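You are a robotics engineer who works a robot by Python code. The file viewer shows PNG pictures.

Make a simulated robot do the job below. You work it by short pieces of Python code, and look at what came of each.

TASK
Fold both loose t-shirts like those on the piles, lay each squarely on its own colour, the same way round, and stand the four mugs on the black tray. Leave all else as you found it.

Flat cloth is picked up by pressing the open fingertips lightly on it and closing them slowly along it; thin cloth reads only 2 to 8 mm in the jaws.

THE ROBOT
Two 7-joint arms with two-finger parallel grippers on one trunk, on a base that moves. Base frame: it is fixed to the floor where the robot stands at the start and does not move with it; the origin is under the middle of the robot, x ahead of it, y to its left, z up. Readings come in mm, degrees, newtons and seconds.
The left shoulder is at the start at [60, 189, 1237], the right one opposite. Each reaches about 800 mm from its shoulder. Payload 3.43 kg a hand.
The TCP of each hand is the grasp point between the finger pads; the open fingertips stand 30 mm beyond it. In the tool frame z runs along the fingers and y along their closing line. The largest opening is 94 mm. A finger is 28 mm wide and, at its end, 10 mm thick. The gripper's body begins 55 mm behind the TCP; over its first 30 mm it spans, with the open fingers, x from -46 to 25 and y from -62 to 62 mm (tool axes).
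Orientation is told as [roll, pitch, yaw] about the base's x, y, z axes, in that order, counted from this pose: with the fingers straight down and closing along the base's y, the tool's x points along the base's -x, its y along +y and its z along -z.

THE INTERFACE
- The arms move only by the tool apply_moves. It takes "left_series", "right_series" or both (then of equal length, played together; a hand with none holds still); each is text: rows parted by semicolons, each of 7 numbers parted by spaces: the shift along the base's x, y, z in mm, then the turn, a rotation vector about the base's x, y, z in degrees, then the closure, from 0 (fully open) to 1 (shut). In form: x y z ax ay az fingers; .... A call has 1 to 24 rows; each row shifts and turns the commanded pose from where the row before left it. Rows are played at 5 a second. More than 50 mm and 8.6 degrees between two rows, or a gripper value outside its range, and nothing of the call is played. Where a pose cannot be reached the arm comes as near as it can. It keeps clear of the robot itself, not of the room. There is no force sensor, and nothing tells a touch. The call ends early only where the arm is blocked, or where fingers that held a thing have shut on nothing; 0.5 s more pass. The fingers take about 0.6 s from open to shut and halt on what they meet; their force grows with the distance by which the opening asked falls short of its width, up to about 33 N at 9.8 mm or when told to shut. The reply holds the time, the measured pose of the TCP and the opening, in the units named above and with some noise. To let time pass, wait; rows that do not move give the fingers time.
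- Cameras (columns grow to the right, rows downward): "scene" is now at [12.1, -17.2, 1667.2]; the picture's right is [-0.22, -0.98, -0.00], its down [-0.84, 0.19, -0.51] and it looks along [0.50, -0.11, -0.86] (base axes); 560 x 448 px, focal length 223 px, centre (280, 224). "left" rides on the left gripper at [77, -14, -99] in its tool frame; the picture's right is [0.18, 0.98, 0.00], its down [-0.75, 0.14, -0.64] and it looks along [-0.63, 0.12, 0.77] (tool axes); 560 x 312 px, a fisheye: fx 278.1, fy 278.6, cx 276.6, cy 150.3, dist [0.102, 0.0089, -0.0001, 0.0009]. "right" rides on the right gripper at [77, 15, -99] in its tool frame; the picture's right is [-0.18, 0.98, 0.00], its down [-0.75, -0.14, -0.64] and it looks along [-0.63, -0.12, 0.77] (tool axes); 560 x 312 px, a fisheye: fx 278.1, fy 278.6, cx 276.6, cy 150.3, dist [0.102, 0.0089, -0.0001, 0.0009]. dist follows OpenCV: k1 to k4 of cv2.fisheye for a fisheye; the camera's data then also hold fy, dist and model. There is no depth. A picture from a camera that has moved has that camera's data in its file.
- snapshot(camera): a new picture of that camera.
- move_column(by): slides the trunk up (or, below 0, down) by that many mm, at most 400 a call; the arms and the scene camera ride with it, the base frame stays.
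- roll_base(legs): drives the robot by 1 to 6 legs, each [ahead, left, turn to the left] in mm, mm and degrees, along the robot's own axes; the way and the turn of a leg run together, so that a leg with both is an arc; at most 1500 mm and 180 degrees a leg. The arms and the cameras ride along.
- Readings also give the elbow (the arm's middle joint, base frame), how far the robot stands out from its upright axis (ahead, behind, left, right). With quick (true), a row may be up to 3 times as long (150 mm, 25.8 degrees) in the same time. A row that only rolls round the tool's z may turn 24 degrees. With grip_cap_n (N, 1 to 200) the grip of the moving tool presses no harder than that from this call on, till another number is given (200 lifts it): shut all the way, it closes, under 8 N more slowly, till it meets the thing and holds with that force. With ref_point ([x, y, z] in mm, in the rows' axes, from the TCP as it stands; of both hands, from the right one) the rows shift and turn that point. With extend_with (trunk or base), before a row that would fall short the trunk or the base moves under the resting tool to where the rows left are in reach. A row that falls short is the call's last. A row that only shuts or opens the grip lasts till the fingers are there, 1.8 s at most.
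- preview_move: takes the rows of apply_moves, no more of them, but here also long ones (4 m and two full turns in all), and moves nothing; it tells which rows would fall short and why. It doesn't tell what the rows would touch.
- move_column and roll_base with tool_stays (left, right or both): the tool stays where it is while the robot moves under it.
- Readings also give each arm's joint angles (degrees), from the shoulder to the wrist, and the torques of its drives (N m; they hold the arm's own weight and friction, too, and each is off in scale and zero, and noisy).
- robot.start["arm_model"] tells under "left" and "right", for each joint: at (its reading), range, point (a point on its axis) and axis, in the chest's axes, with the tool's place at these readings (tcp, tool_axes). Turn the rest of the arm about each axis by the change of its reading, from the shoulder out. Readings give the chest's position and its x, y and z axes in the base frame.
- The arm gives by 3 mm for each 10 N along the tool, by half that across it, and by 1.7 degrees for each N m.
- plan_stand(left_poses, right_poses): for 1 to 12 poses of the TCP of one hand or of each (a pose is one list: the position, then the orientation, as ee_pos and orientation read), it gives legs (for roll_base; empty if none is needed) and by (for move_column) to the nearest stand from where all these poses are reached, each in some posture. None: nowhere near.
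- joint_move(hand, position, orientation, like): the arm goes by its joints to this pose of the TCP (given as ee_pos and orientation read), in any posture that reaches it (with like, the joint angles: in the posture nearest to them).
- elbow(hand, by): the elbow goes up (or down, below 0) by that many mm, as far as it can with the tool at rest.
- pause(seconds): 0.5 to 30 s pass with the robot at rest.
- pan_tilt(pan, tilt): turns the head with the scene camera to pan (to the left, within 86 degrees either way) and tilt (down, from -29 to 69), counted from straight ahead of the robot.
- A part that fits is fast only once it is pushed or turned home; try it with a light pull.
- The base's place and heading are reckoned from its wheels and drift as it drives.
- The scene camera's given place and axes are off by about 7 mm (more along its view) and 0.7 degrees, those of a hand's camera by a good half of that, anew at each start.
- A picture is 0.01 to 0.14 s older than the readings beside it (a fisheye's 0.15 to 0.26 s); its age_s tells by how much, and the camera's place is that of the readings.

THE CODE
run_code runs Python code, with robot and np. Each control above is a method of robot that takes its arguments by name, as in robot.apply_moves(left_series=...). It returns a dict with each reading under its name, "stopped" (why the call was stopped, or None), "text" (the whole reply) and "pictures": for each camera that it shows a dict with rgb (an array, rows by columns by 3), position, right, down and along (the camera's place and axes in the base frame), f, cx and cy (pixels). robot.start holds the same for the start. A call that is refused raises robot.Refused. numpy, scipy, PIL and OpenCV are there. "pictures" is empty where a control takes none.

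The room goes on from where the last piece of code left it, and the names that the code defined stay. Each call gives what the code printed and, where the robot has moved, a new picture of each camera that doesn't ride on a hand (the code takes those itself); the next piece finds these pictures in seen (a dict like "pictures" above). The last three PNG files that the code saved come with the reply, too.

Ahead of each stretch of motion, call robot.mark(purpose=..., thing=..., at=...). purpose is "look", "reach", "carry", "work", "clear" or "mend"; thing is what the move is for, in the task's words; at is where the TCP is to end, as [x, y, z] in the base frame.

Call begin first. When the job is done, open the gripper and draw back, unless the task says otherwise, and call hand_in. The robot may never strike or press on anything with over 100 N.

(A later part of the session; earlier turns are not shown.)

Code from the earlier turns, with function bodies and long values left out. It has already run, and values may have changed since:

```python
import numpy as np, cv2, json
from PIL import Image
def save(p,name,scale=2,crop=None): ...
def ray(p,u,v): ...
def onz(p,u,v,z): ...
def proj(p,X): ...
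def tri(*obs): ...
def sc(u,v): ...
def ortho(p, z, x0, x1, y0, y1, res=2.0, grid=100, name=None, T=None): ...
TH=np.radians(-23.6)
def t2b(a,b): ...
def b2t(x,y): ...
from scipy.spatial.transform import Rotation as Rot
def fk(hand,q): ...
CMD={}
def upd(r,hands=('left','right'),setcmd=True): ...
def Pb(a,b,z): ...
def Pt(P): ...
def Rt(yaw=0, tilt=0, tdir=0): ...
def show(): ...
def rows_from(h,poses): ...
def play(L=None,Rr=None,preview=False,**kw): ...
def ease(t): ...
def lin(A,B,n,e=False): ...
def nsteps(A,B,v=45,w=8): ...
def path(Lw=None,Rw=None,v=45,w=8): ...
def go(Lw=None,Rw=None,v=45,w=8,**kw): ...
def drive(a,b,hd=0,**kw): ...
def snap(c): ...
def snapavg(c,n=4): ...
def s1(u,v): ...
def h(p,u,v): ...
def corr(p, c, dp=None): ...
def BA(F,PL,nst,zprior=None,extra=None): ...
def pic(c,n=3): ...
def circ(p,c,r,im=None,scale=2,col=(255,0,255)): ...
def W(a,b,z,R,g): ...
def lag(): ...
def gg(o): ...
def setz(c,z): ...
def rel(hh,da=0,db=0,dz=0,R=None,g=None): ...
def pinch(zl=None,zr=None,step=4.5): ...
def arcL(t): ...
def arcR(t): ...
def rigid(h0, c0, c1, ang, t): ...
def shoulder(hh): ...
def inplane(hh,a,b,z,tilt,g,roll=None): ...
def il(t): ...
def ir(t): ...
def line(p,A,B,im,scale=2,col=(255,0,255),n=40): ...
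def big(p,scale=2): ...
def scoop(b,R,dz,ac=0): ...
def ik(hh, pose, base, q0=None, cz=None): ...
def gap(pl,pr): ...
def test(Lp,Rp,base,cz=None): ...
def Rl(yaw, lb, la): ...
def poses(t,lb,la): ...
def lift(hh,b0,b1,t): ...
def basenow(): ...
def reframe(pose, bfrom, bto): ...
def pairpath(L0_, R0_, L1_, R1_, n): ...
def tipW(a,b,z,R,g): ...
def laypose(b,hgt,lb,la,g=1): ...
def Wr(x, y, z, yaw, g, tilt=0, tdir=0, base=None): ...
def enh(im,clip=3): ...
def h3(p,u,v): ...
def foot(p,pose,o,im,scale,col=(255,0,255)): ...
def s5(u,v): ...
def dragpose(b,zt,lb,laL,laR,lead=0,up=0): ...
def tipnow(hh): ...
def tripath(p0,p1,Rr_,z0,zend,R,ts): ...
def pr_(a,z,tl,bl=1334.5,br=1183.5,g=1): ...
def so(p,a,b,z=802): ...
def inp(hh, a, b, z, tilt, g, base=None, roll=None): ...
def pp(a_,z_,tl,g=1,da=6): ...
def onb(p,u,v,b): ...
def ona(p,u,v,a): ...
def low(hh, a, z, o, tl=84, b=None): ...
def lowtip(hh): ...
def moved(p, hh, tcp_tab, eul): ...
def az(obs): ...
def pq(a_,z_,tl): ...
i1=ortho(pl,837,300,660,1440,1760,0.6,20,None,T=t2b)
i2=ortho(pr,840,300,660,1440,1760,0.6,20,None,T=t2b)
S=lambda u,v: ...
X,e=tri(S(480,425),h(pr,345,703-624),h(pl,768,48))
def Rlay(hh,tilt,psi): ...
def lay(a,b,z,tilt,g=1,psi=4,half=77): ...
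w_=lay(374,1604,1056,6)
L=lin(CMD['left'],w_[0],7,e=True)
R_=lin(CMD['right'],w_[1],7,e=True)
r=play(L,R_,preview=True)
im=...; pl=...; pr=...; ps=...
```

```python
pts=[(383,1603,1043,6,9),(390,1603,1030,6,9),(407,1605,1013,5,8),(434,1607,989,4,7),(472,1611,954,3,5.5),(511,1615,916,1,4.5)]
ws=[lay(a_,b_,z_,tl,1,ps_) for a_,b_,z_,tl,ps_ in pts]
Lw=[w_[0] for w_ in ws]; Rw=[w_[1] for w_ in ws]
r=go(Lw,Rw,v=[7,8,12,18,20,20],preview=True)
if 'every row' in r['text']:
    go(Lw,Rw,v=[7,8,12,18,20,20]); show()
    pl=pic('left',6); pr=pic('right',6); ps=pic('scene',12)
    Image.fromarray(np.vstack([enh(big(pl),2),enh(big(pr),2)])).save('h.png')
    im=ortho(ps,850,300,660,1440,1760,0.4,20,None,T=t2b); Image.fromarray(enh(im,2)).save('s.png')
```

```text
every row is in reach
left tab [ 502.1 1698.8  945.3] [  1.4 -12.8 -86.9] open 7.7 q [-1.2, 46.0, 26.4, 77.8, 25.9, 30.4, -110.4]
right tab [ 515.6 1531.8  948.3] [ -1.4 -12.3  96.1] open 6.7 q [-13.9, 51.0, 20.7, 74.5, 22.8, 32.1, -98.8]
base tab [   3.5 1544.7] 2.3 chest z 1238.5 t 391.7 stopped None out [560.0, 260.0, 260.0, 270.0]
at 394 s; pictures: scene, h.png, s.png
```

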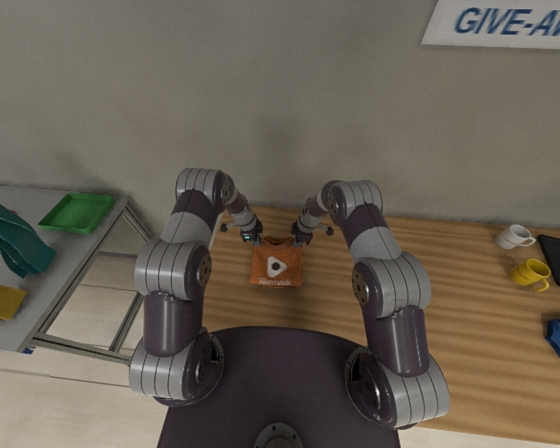

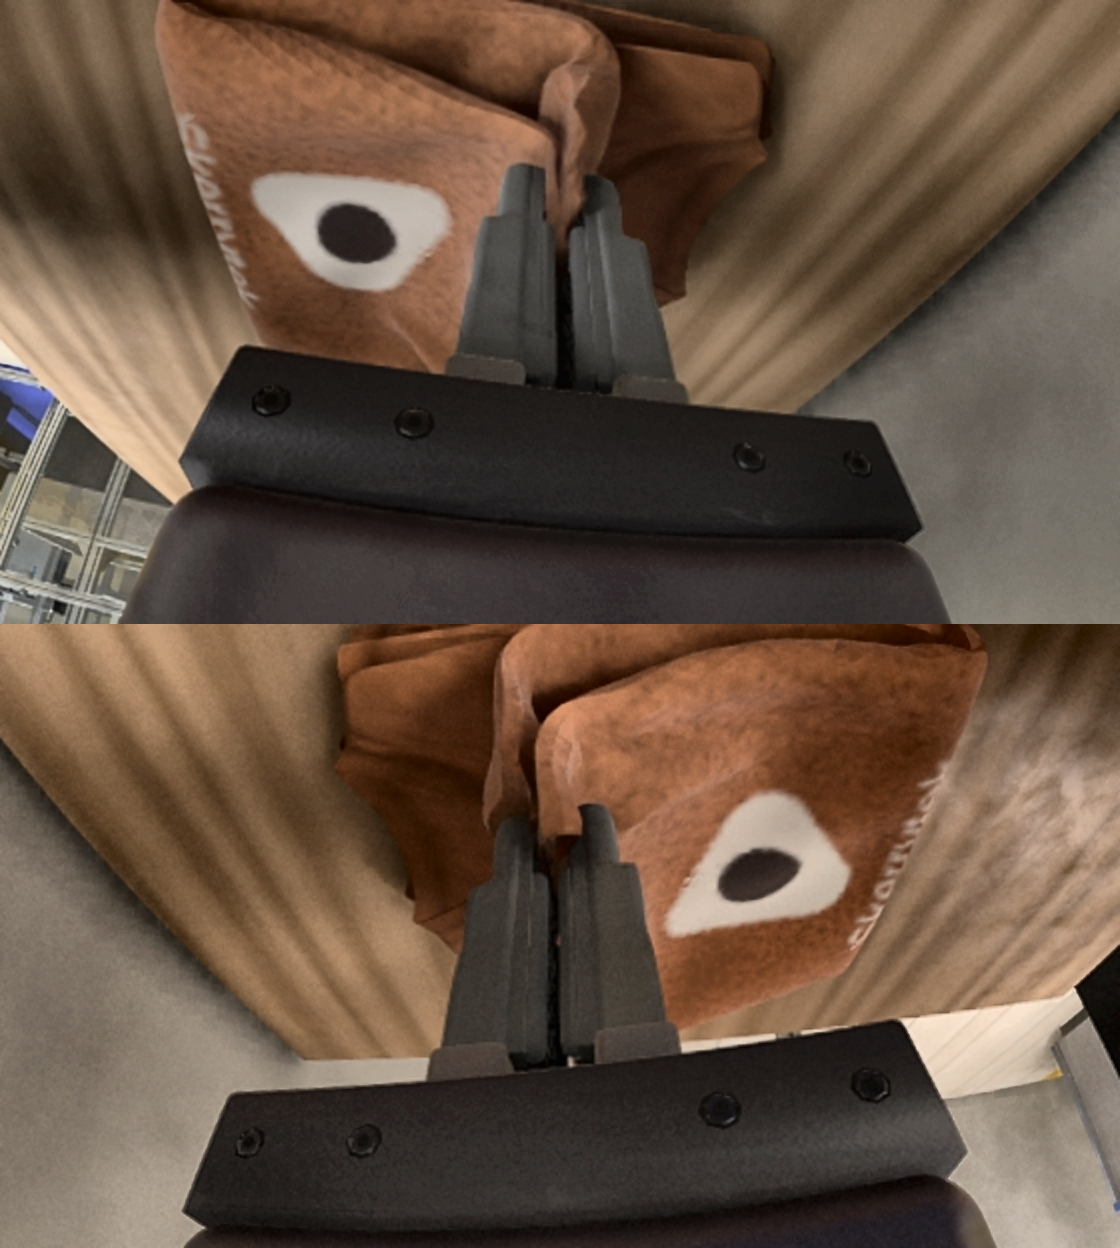

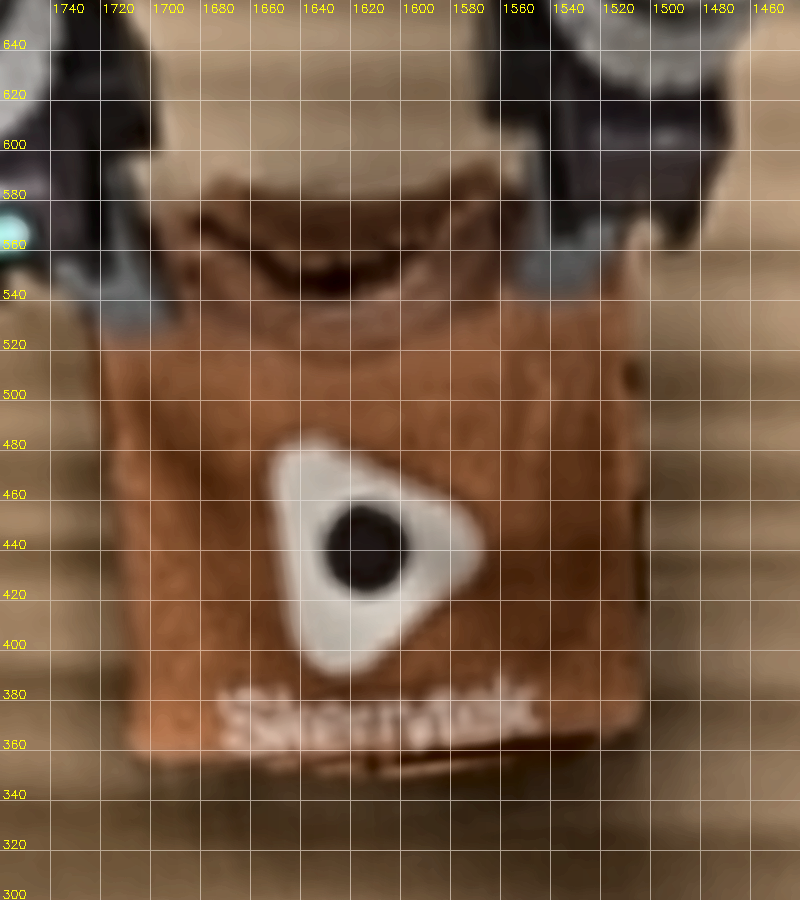

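```python
pts=[(538,1617,890,0,3.8),(556,1618,872,-1,3.3),(566,1619,861,-2,3)]
ws=[lay(a_,b_,z_,tl,1,ps_) for a_,b_,z_,tl,ps_ in pts]
Lw=[w_[0] for w_ in ws]; Rw=[w_[1] for w_ in ws]
r=go(Lw,Rw,v=[15,12,8],preview=True)
if 'every row' in r['text']:
    go(Lw,Rw,v=[15,12,8]); show(); lag()
    pl=pic('left',6); pr=pic('right',6); ps=pic('scene',12)
    Image.fromarray(np.vstack([enh(big(pl),2),enh(big(pr),2)])).save('h.png')
    im=ortho(ps,850,300,660,1440,1760,0.4,20,None,T=t2b); Image.fromarray(enh(im,2)).save('s.png')
```

```text
every row is in reach
left tab [ 561.  1703.4  890.8] [ -1.9 -12.5 -87.8] open 7.8 q [-0.9, 69.2, 15.4, 54.9, 18.3, 43.7, -103.1]
right tab [ 570.4 1535.1  893.3] [  2.1 -12.5  94. ] open 6.7 q [-12.3, 73.9, 10.4, 51.3, 17.9, 45.4, -92.1]
base tab [   3.5 1544.7] 2.3 chest z 1238.6 t 396.1 stopped None out [620.0, 260.0, 260.0, 270.0]
left lag [-1.7  0.9  0.5] tq [0.26, -23.93, -11.08, -2.59, 0.6, -0.05, 0.14]
right lag [-1.  -0.5  0.5] tq [0.77, -19.29, -8.49, -3.87, 0.02, -0.26, 0.02]
at 396 s; pictures: scene, h.png, s.png
```

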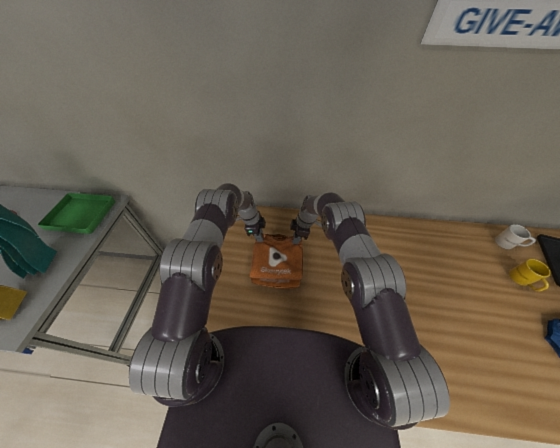

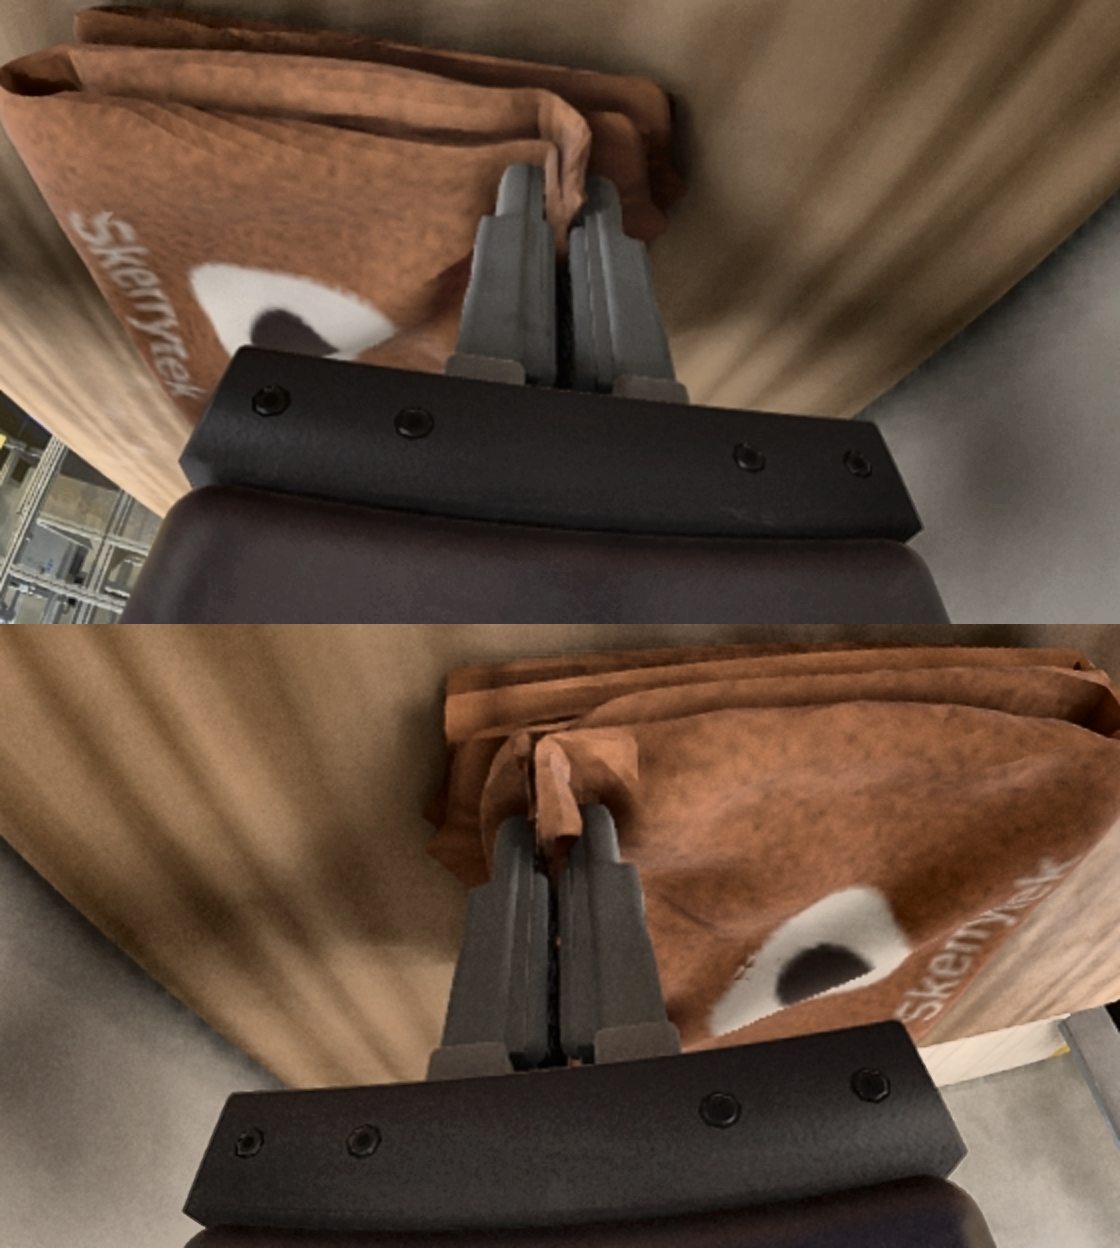

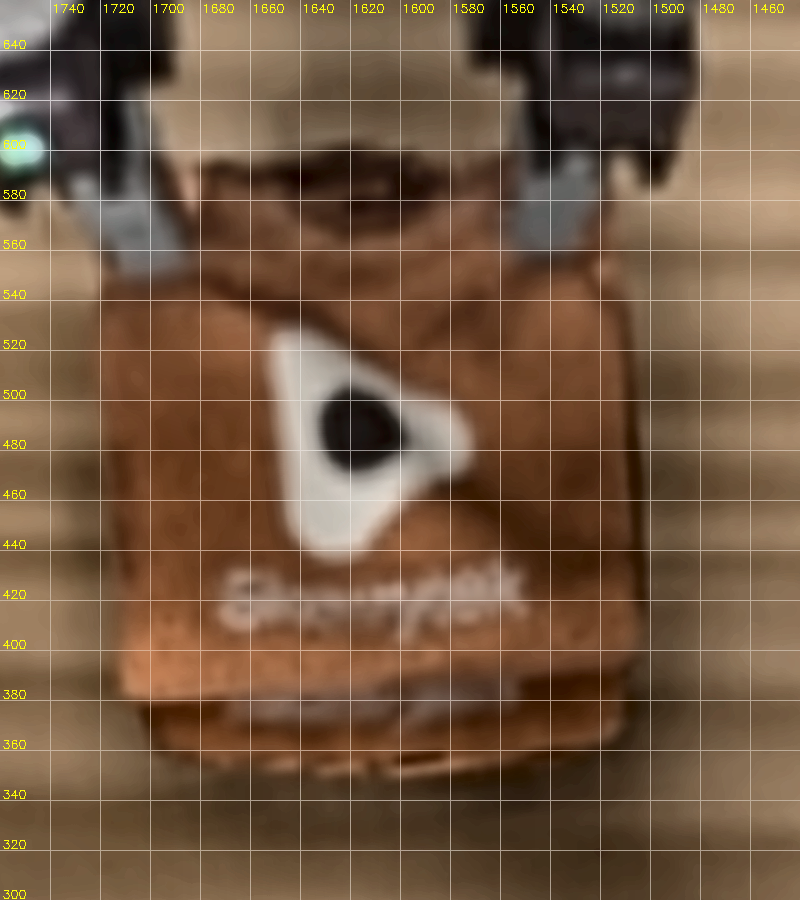

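```python
w_=lay(553,1617,862,-3,1,2.6)
go([w_[0]],[w_[1]],v=4); lag()
pl=pic('left',6); pr=pic('right',6); ps=pic('scene',12)
Image.fromarray(np.vstack([enh(big(pl),2),enh(big(pr),2)])).save('h.png')
im=ortho(ps,850,300,660,1440,1760,0.4,20,None,T=t2b); Image.fromarray(enh(im,2)).save('s.png')
```

```text
left lag [-0.2 -0.1  0.4] tq [0.66, -23.15, -10.51, -1.98, 0.37, 0.41, 0.15]
right lag [ 0.3  0.1 -0.1] tq [0.08, -18.05, -7.4, -2.77, 0.07, 0.45, 0.07]
at 402 s; pictures: scene, h.png, s.png
```

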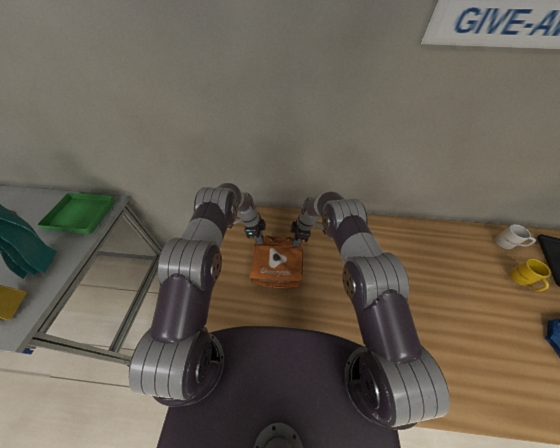

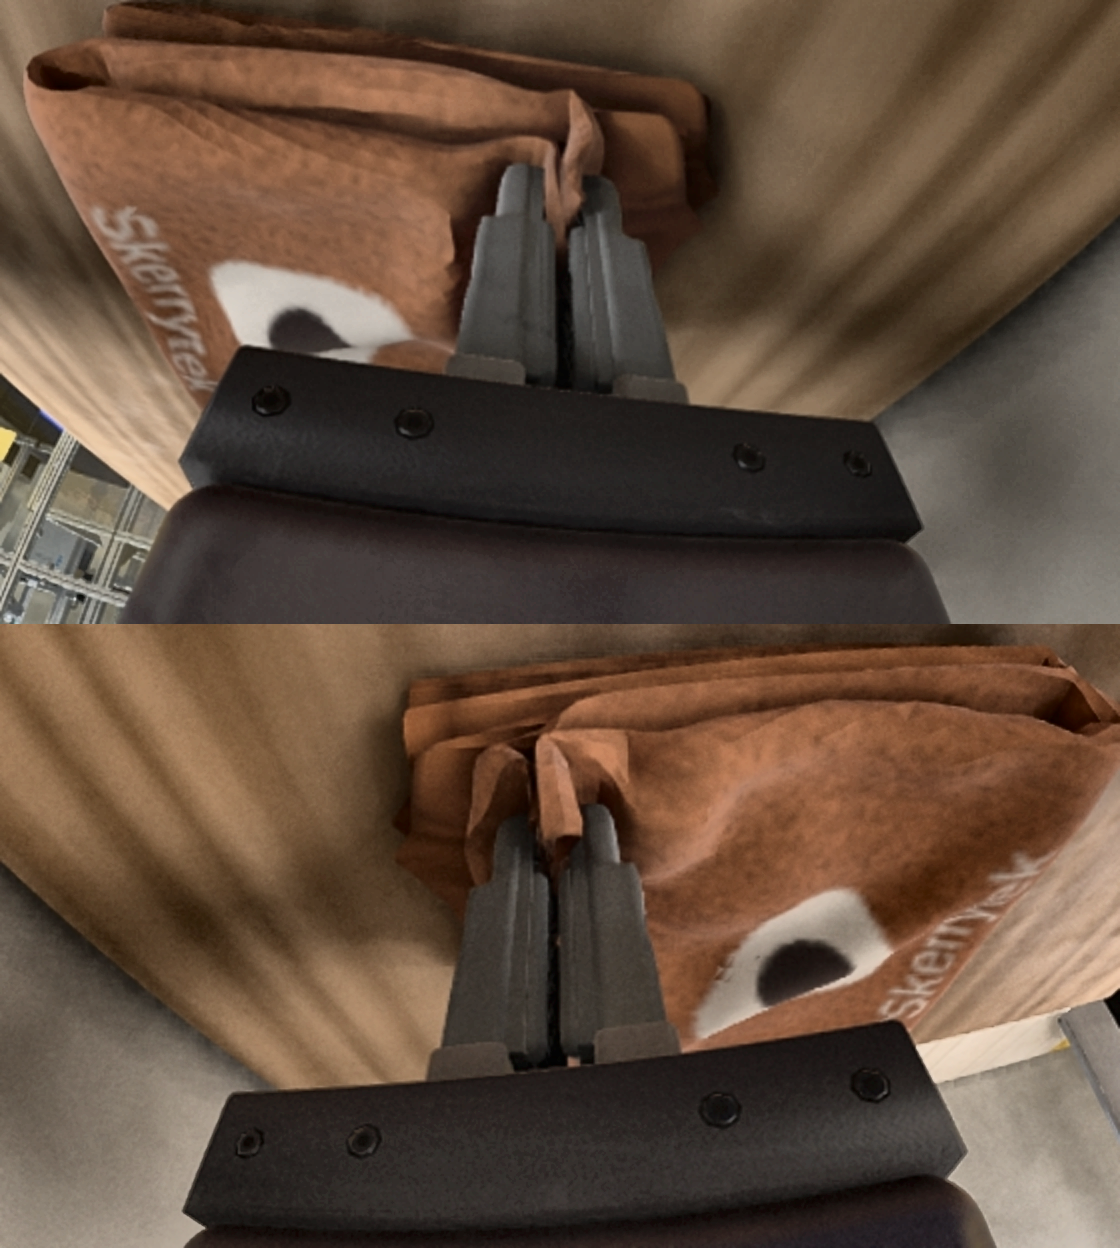

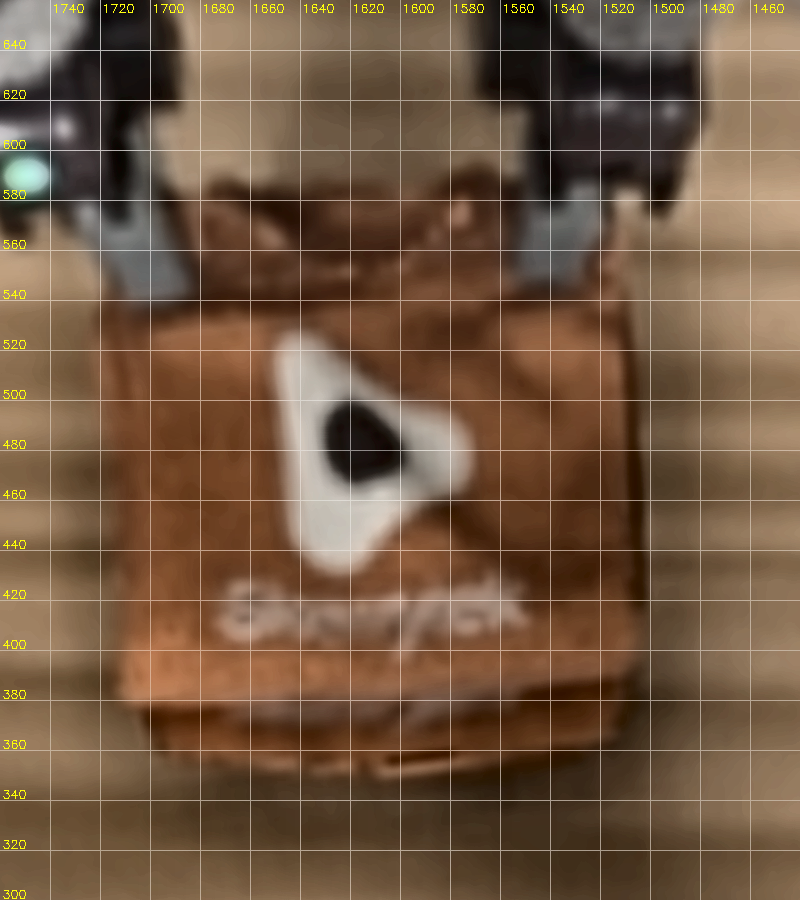

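```python
robot.mark(purpose='clear',thing='orange t-shirt, let go and smooth the collar',at=Pb(630,1705,900).round().tolist())
def nearf(a,z,o,tl,b=1619):
    t=np.radians(tl); oo=o/2+5
    return lay(a+oo*np.cos(t),b,z+oo*np.sin(t),tl,gg(o),2.6)
ws=[lay(561,1618,863,-2,1,2.6),nearf(549,863,26,-1),nearf(546,863,50,0),nearf(565,860,52,3),nearf(590,856,52,8,1620),nearf(615,854,52,13,1621),nearf(632,866,52,17,1622),nearf(610,940,52,20,1622)]
Lw=[w_[0] for w_ in ws]; Rw=[w_[1] for w_ in ws]
r=go(Lw,Rw,v=[10,10,12,11,13,13,18,40],preview=True)
if 'every row' in r['text']:
    go(Lw,Rw,v=[10,10,12,11,13,13,18,40]); show()
    pl=pic('left',6); pr=pic('right',6); ps=pic('scene',12)
    Image.fromarray(np.vstack([enh(big(pl),2),enh(big(pr),2)])).save('h.png')
    im=ortho(ps,850,300,660,1440,1760,0.4,20,None,T=t2b); Image.fromarray(enh(im,2)).save('s.png')
```

```text
every row is in reach
left tab [ 624.  1705.5  978.1] [ 20.8 -11.4 -93.1] open 53.0 q [-1.0, 52.9, 22.8, 61.0, 29.0, 25.9, -116.8]
right tab [ 631.8 1538.4  980. ] [-20.8 -11.1  98.3] open 52.8 q [-12.7, 57.3, 17.0, 60.1, 19.3, 24.5, -97.2]
base tab [   3.4 1544.6] 2.3 chest z 1238.1 t 404.8 stopped None out [680.0, 260.0, 260.0, 270.0]
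at 405 s; pictures: scene, h.png, s.png
```

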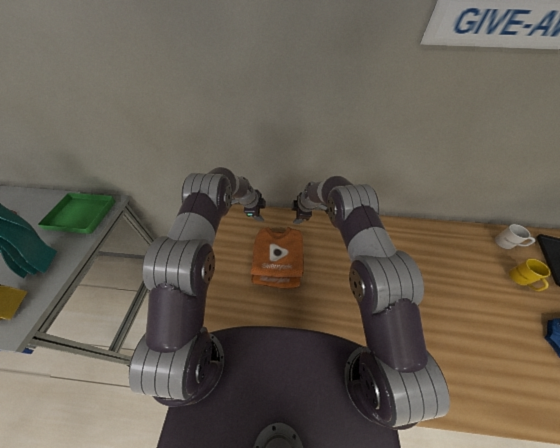

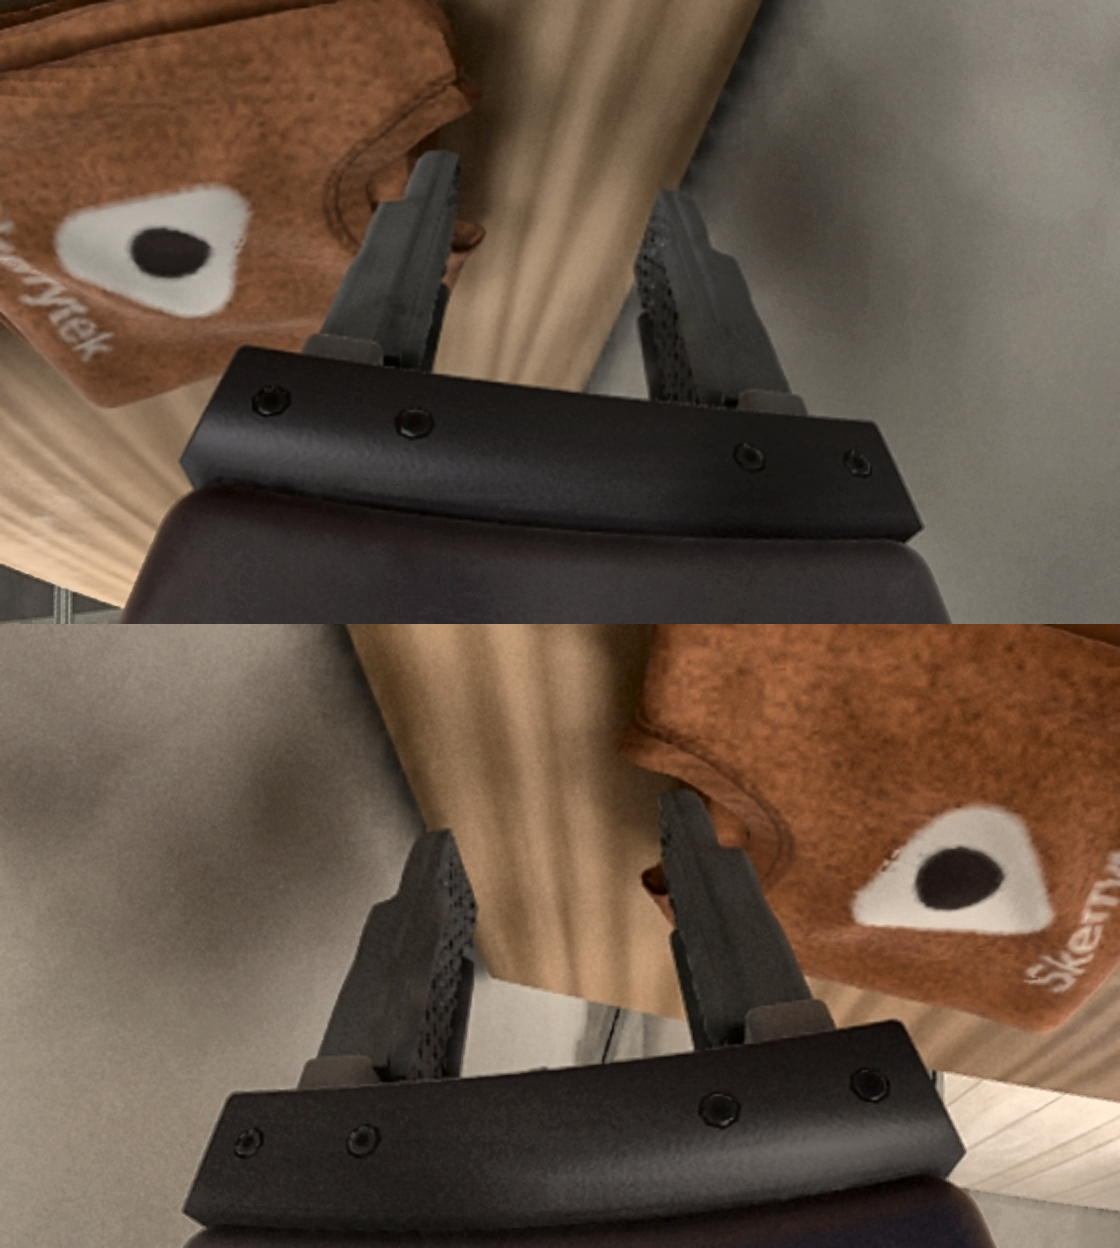

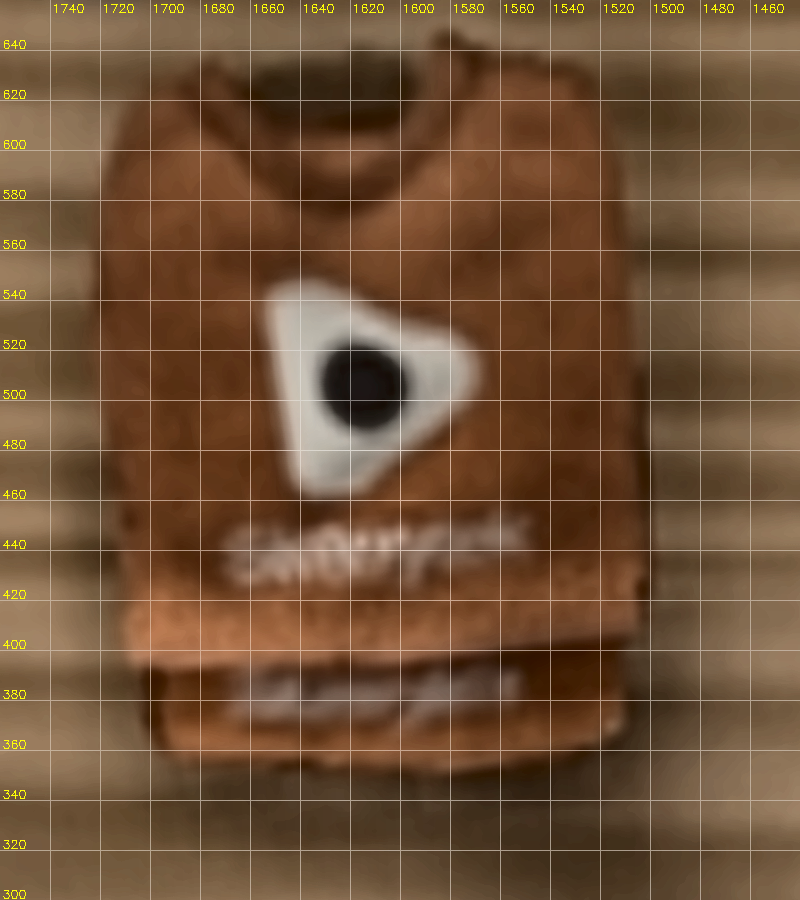

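```python
PS_G=ps;PL_G=pl;PR_G=pr
X,e=tri(h(pl,170,252),h(pr,958,878-624),so(ps,505,1614,850)); print('dot',Pt(X).round(1),e)
X,e=tri(h(pl,472,107),h(pr,642,878-624),so(ps,632,1672,850)); print('L neck tip',Pt(X).round(1),e)
X,e=tri(h(pl,485,232),h(pr,618,748-624),so(ps,647,1582,850)); print('R neck tip',Pt(X).round(1),e)
X,e=tri(h(pr,1045,1031-624),so(ps,394,1708,850)); print('L crease corner',Pt(X).round(1),e)
X,e=tri(h(pl,108,407),so(ps,407,1506,850)); print('R crease corner',Pt(X).round(1),e)
bN=basenow()
for tl in (35,45):
  for a_,z_ in [(380,875),(415,855),(375,862)]:
    w_=lay(a_,1608,z_,tl,0.5,3,68); test(w_[0],w_[1],bN)
```

```text
dot [ 496.3 1613.2  867.5] [4.7, 4.1, 1.4]
L neck tip [ 634.8 1671.1  852.5] [2.2, 2.0, 3.8]
R neck tip [ 649.7 1586.2  849.8] [3.3, 3.5, 4.6]
L crease corner [ 388.  1707.7  872. ] [5.0, 5.0]
R crease corner [ 411.4 1499.3  864.2] [12.3, 12.3]
(np.float64(3.3858694842267596), np.float64(1544.645459608073), np.float64(2.3000000000000007)) None L 0 [-7.0, 28.0, 66.0, 102.0, -11.0, -53.0, -79.0] x [360. 125.] R 0 [-32.0, 29.0, 63.0, 98.0, 8.0, -47.0, -72.0] gap 149
(np.float64(3.3858694842267596), np.float64(1544.645459608073), np.float64(2.3000000000000007)) None L 0 [-6.0, 34.0, 63.0, 94.0, -12.0, -48.0, -78.0] x [395. 124.] R 0 [-27.0, 35.0, 60.0, 90.0, 5.0, -43.0, -73.0] gap 149
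(np.float64(3.3858694842267596), np.float64(1544.645459608073), np.float64(2.3000000000000007)) None L 0 [-7.0, 30.0, 68.0, 100.0, -10.0, -54.0, -79.0] x [355. 125.] R 0 [-33.0, 32.0, 64.0, 96.0, 8.0, -48.0, -71.0] gap 149
(np.float64(3.3858694842267596), np.float64(1544.645459608073), np.float64(2.3000000000000007)) None L 0 [-8.0, 30.0, 75.0, 97.0, -7.0, -68.0, -83.0] x [356. 125.] R 0 [-37.0, 32.0, 68.0, 95.0, 15.0, -61.0, -73.0] gap 149
(np.float64(3.3858694842267596), np.float64(1544.645459608073), np.float64(2.3000000000000007)) None L 0 [-7.0, 37.0, 70.0, 90.0, -8.0, -63.0, -82.0] x [391. 124.] R 0 [-31.0, 38.0, 66.0, 87.0, 11.0, -57.0, -76.0] gap 149
(np.float64(3.3858694842267596), np.float64(1544.645459608073), np.float64(2.3000000000000007)) None L 0 [-8.0, 33.0, 76.0, 94.0, -7.0, -69.0, -83.0] x [351. 125.] R 0 [-37.0, 35.0, 69.0, 92.0, 15.0, -62.0, -73.0] gap 149
at 405 s; pictures: none, as the robot has not moved
```

```python
robot.mark(purpose='mend',thing='orange t-shirt, pinch the crease to square it on the pile',at=Pb(392,1680,878).round().tolist())
G=gg(44)
m1=(inp('left',540,1688,945,18,G),inp('right',545,1541,947,18,G))
m2=(inp('left',450,1682,930,30,G),inp('right',456,1540,932,30,G))
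m3=lay(378,1607,888,45,G,3,68)
Lw=[m1[0],m2[0],m3[0]]; Rw=[m1[1],m2[1],m3[1]]
r=go(Lw,Rw,v=[40,35,28],w=6,preview=True)
if 'every row' in r['text']:
    go(Lw,Rw,v=[40,35,28],w=6); show()
    pl=pic('left',8); pr=pic('right',8); ps=pic('scene',12)
    Image.fromarray(np.vstack([enh(big(pl),2),enh(big(pr),2)])).save('h.png')
    im=ortho(ps,850,300,660,1440,1760,0.4,20,None,T=t2b); Image.fromarray(enh(im,2)).save('s.png')
```

```text
every row is in reach
left tab [ 352.  1680.1  908.3] [ 45.5  -8.2 -96.7] open 43.5 q [-8.6, 32.4, 68.3, 103.1, -6.5, -69.9, -82.3]
right tab [ 360.7 1530.9  910.8] [-45.7  -8.1 102.9] open 43.5 q [-36.1, 36.7, 58.6, 103.5, 14.2, -64.5, -72.5]
base tab [   3.5 1544.7] 2.3 chest z 1241.7 t 408.1 stopped None out [400.0, 260.0, 260.0, 280.0]
at 408 s; pictures: scene, h.png, s.png
```

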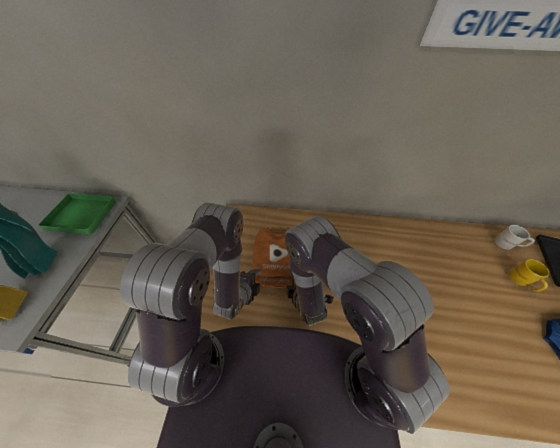

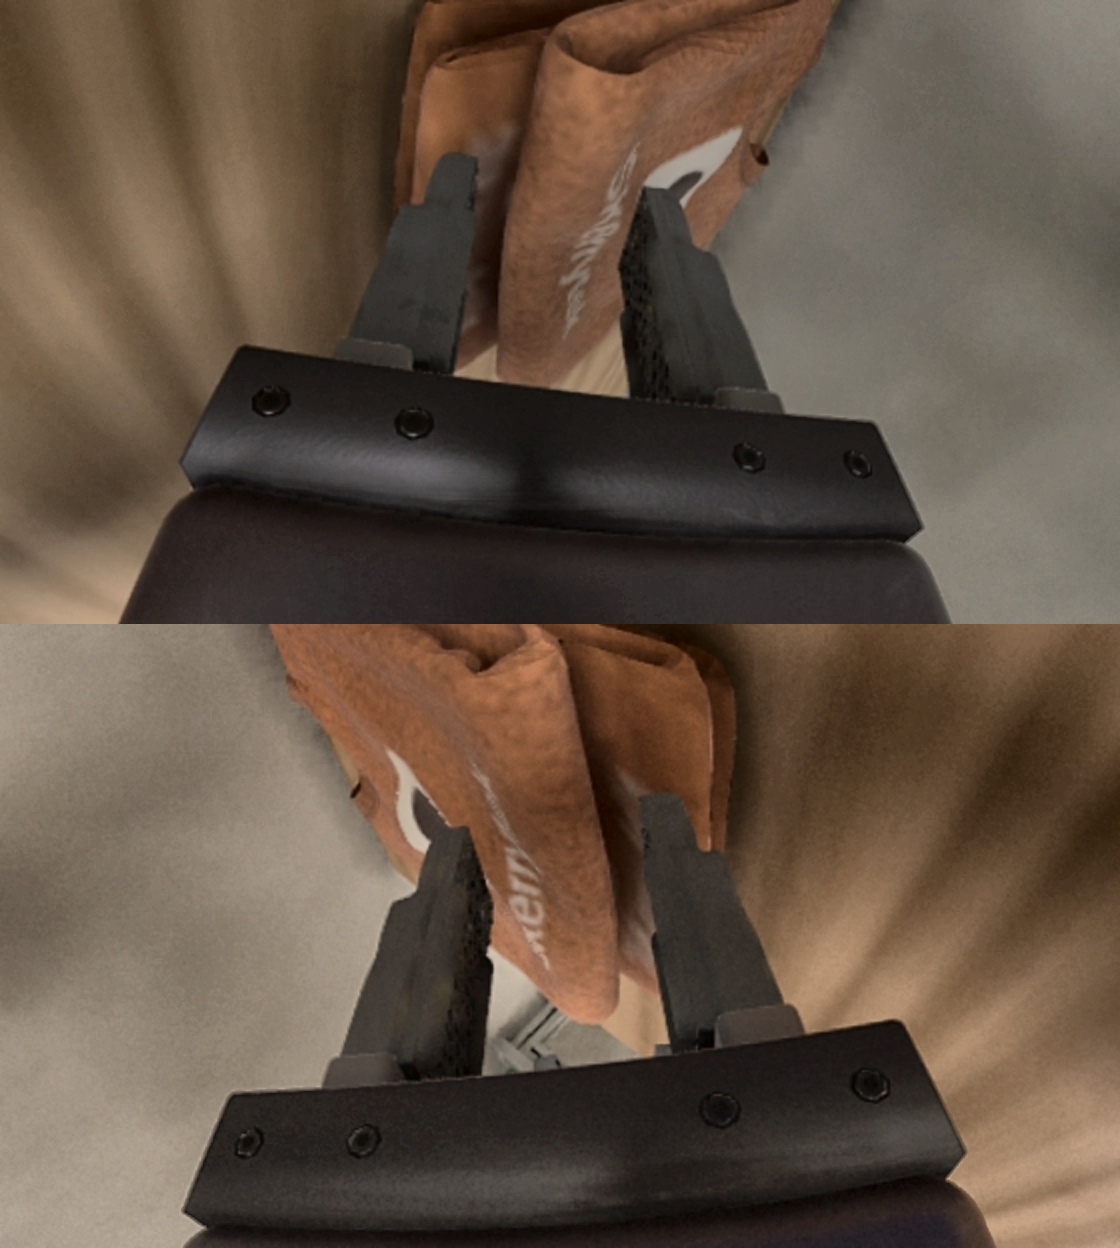

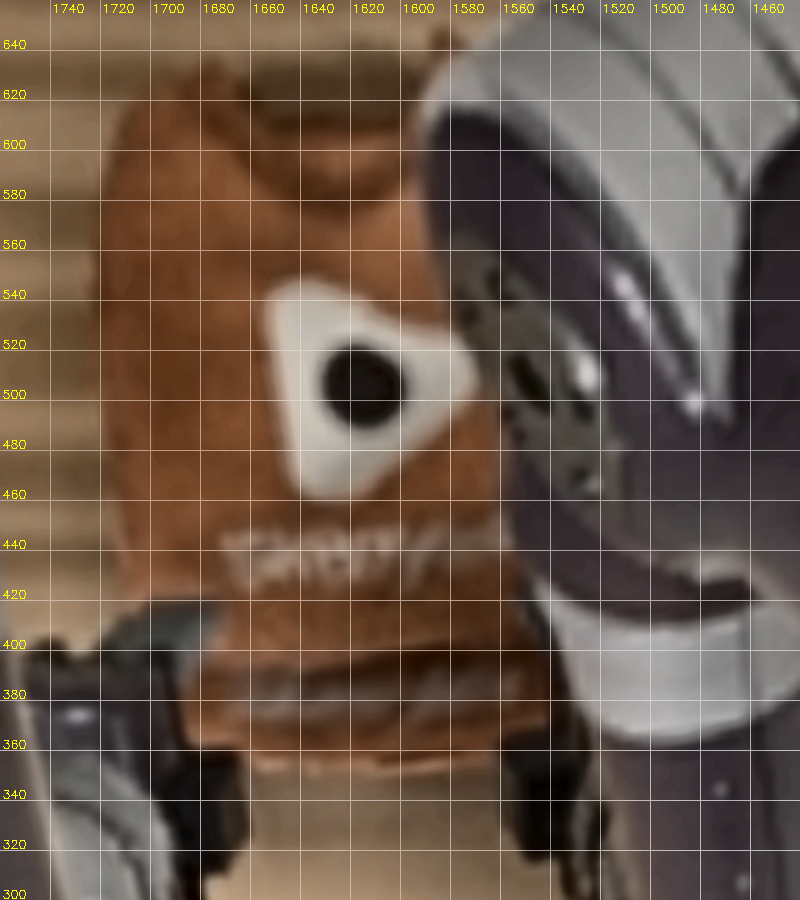

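```python
for nm,u,v,b in [('loop front',556,32,1707),('loop front2',545,42,1705),('loop top',636,73,1706),('loop bottom',600,12,1706),('pile top edge',500,50,1700),('pile crease',432,68,1698),('pile low',420,5,1702)]:
    print('L',nm,onb(*h(pl,u,v),b).round(1))
for nm,u,v,b in [('loop front',556,640,1507),('loop top',476,674,1507),('pile top edge',620,655,1513),('pile crease',700,672,1514),('pile low',725,662,1510)]:
    print('R',nm,onb(*h(pr,u,v-624),b).round(1))
# text letters as common points
X,e=tri(h(pl,636,148),h(pr,548,968-624),so(ps,440,1670,850)); print('S',Pt(X).round(1),e)
X,e=tri(h(pl,567,338),h(pr,473,763-624)); print('k',Pt(X).round(1),e)
# silhouette of the loop's underside/front by the left camera, scene front
for u,v in[(535,90),(505,200),(497,320)]:
    o,d=ray(*h(pl,u,v)); o_=Pt(o); d_=Pt(o+d)-o_
    print([ (o_+d_*(z-o_[2])/d_[2]).round().tolist() for z in(845,855)])
for u,v in[(572,690),(605,830),(618,980)]:
    o,d=ray(*h(pr,u,v-624)); o_=Pt(o); d_=Pt(o+d)-o_
    print([ (o_+d_*(z-o_[2])/d_[2]).round().tolist() for z in(845,855)])
save(enh(pl['rgb'],3),'h.png',8,crop=(195,0,345,100)); save(enh(pr['rgb'],3),'o.png',8,crop=(225,0,375,100))
```

```text
L loop front [ 399.9 1707.   850.5]
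L loop front2 [ 395.1 1705.   851.5]
L loop top [ 407.3 1706.   876.6]
L loop bottom [ 429.  1706.   841.5]
L pile top edge [ 386.  1700.   843.1]
L pile crease [ 363.8 1698.   841.1]
L pile low [ 378.7 1702.   810.7]
R loop front [ 409.4 1507.   850.6]
R loop top [ 415.8 1507.   876.2]
R pile top edge [ 395.1 1513.   839.5]
R pile crease [ 371.8 1514.   833.2]
R pile low [ 365.7 1510.   830.5]
S [ 424.3 1670.2  874.6] [2.5, 4.7, 4.8]
k [ 434.3 1548.9  872.6] [0.8, 0.8]
[[402.0, 1683.0, 845.0], [391.0, 1692.0, 855.0]]
[[398.0, 1637.0, 845.0], [388.0, 1649.0, 855.0]]
[[409.0, 1553.0, 845.0], [397.0, 1573.0, 855.0]]
[[411.0, 1527.0, 845.0], [401.0, 1519.0, 855.0]]
[[401.0, 1586.0, 845.0], [392.0, 1572.0, 855.0]]
[[399.0, 1701.0, 845.0], [390.0, 1677.0, 855.0]]
at 408 s; pictures: h.png, o.png
```

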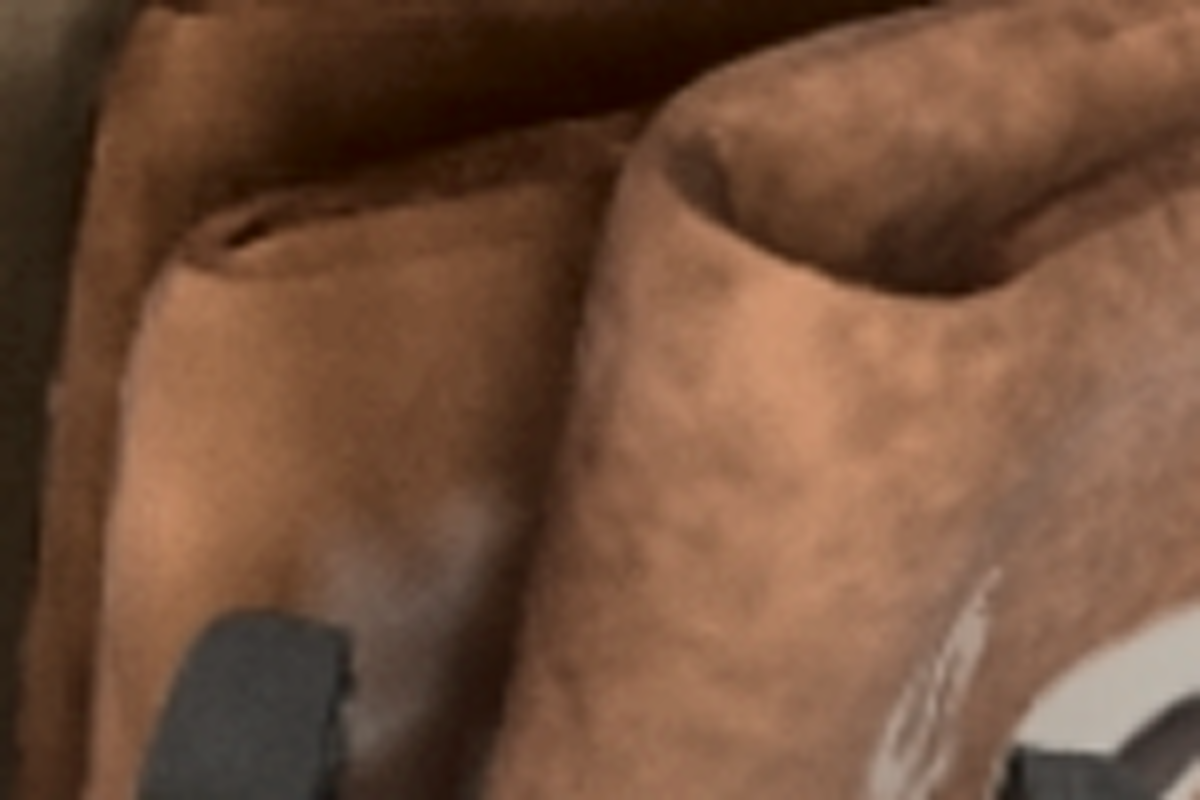

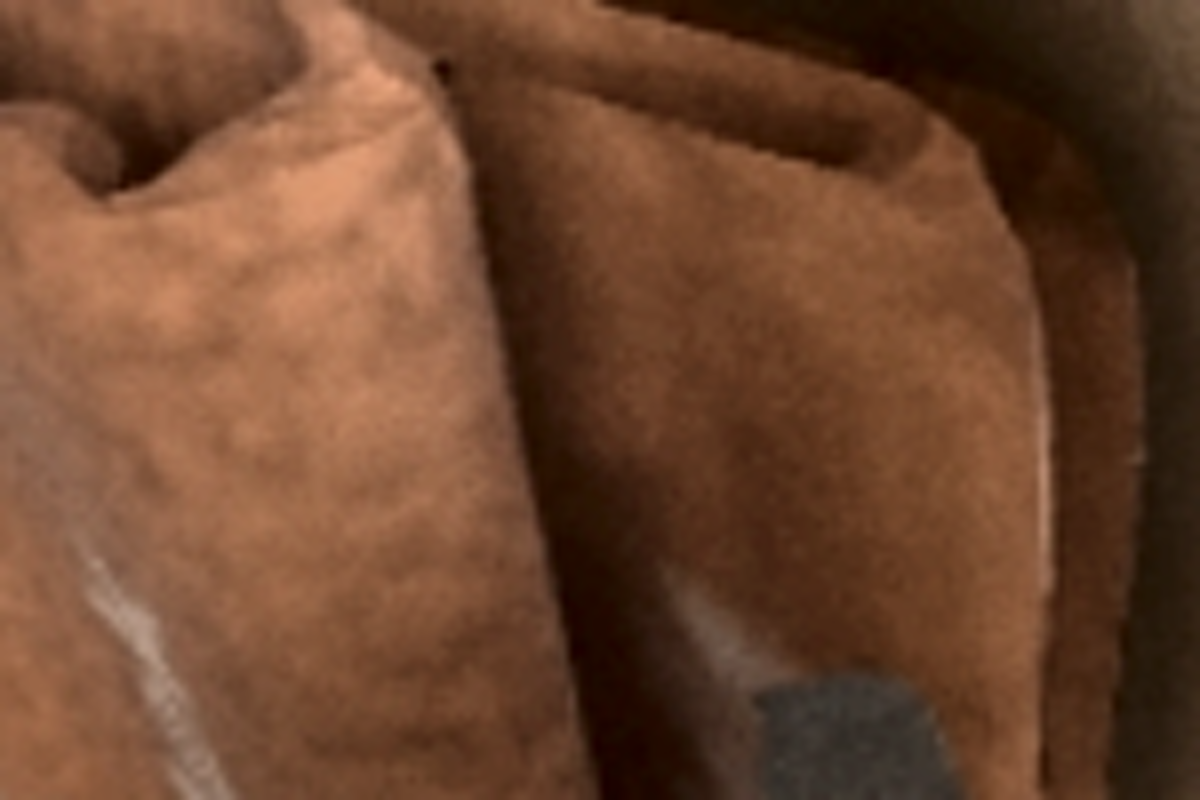

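```python
def lowp(aL,aR,z,o,tl=45):
    oo=max(o,9)/2; t=np.radians(tl); g=gg(o) if o>0 else 1
    return tipW(aL+oo*np.cos(t),1675,z+oo*np.sin(t),Rlay('left',tl,3),g),tipW(aR+oo*np.cos(t),1539,z+1+oo*np.sin(t),Rlay('right',tl,3),g)
ws=[lowp(378,386,856,46),lowp(392,400,853,46),lowp(401,409,852,46)]
go([w_[0] for w_ in ws],[w_[1] for w_ in ws],v=[14,9,7]); lag()
pl=pic('left',5); pr=pic('right',5)
Image.fromarray(np.vstack([enh(big(pl),2),enh(big(pr),2)])).save('h.png')
```

```text
left lag [-1.8 -0.1 -0.9] tq [0.5, -16.05, -6.24, 1.41, 0.28, -0.6, 0.13]
right lag [-1.2 -0.  -0.5] tq [-0.38, -13.09, -5.75, -0.19, 0.08, -0.83, 0.08]
at 410 s; pictures: scene, h.png
```

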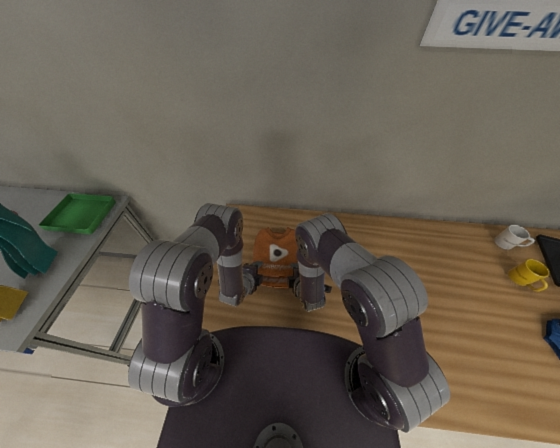

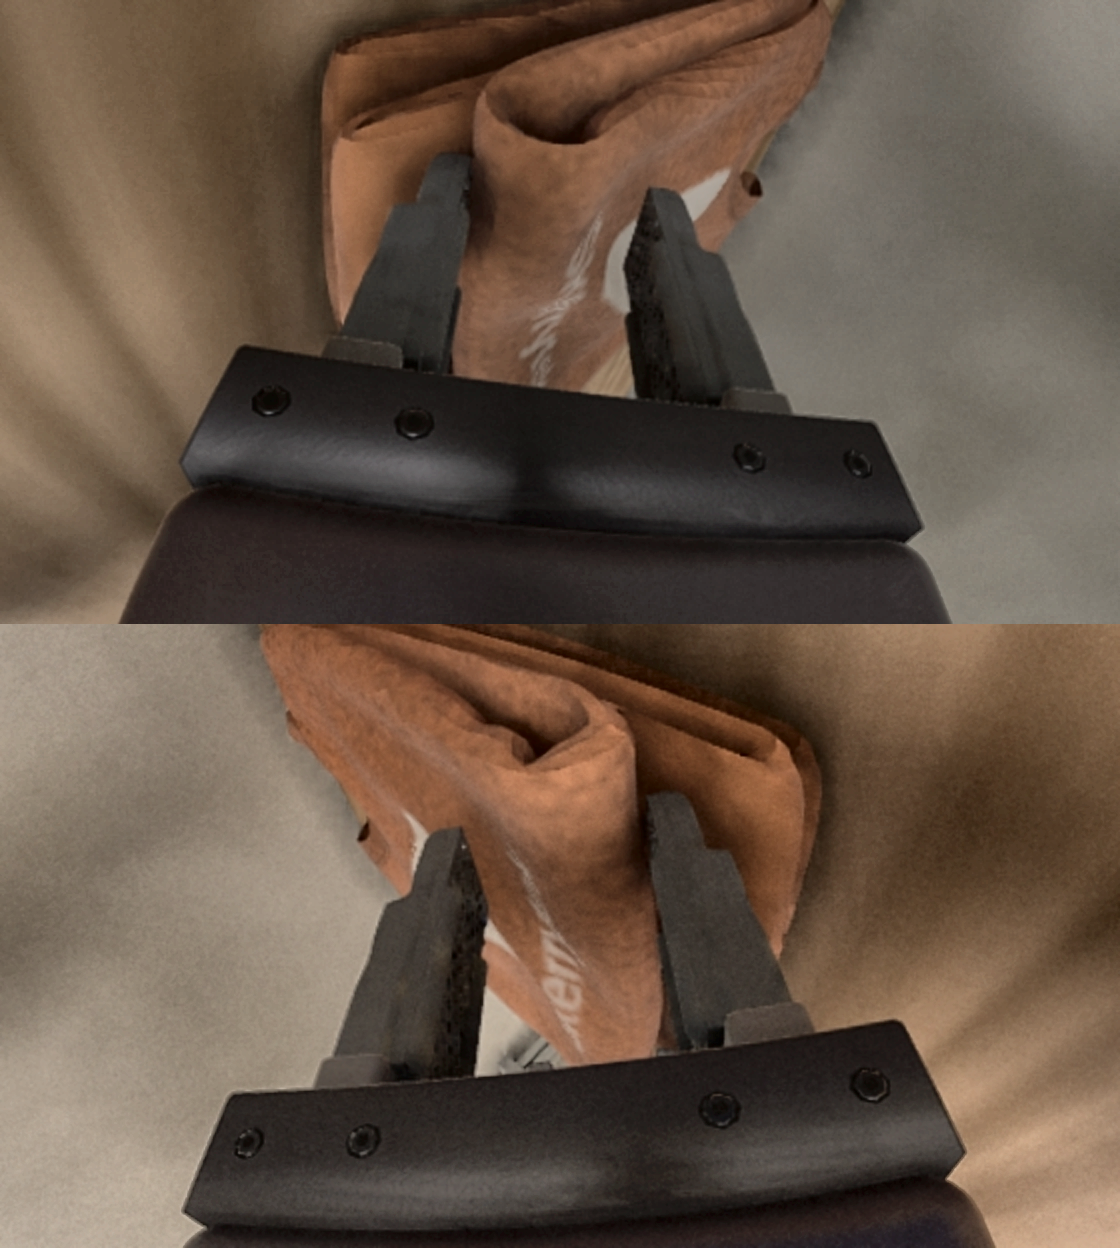

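```python
ws=[lowp(403,411,852,38),lowp(404,412,852,30),lowp(405,413,852,22),lowp(405,413,852,14),lowp(404,412,852.5,0),lowp(402,410,854,0),lowp(400,408,855,0)]
play([w_[0] for w_ in ws],[w_[1] for w_ in ws]); lag(); show()
pl=pic('left',5); pr=pic('right',5); ps=pic('scene',10)
Image.fromarray(np.vstack([enh(big(pl),2),enh(big(pr),2)])).save('h.png')
im=ortho(ps,850,300,660,1440,1760,0.4,20,None,T=t2b); Image.fromarray(enh(im,2)).save('s.png')
```

```text
left lag [-1.7 -0.2 -0.8] tq [0.5, -14.29, -5.13, 1.84, 0.31, -0.37, 0.15]
right lag [-1.3 -0.5 -0. ] tq [-0.24, -11.89, -4.91, 0.41, 0.02, -0.49, 0.06]
left tab [ 380.5 1680.3  878.1] [ 45.9  -8.2 -96.8] open 8.0 q [-7.5, 40.0, 66.2, 93.9, -7.5, -66.5, -82.3]
right tab [ 389.6 1530.9  879.9] [-46.   -7.9 102.9] open 8.2 q [-31.5, 44.3, 56.9, 95.0, 11.0, -62.3, -74.9]
base tab [   3.5 1544.7] 2.3 chest z 1241.7 t 411.4 stopped None out [420.0, 260.0, 260.0, 280.0]
at 411 s; pictures: scene, h.png, s.png
```

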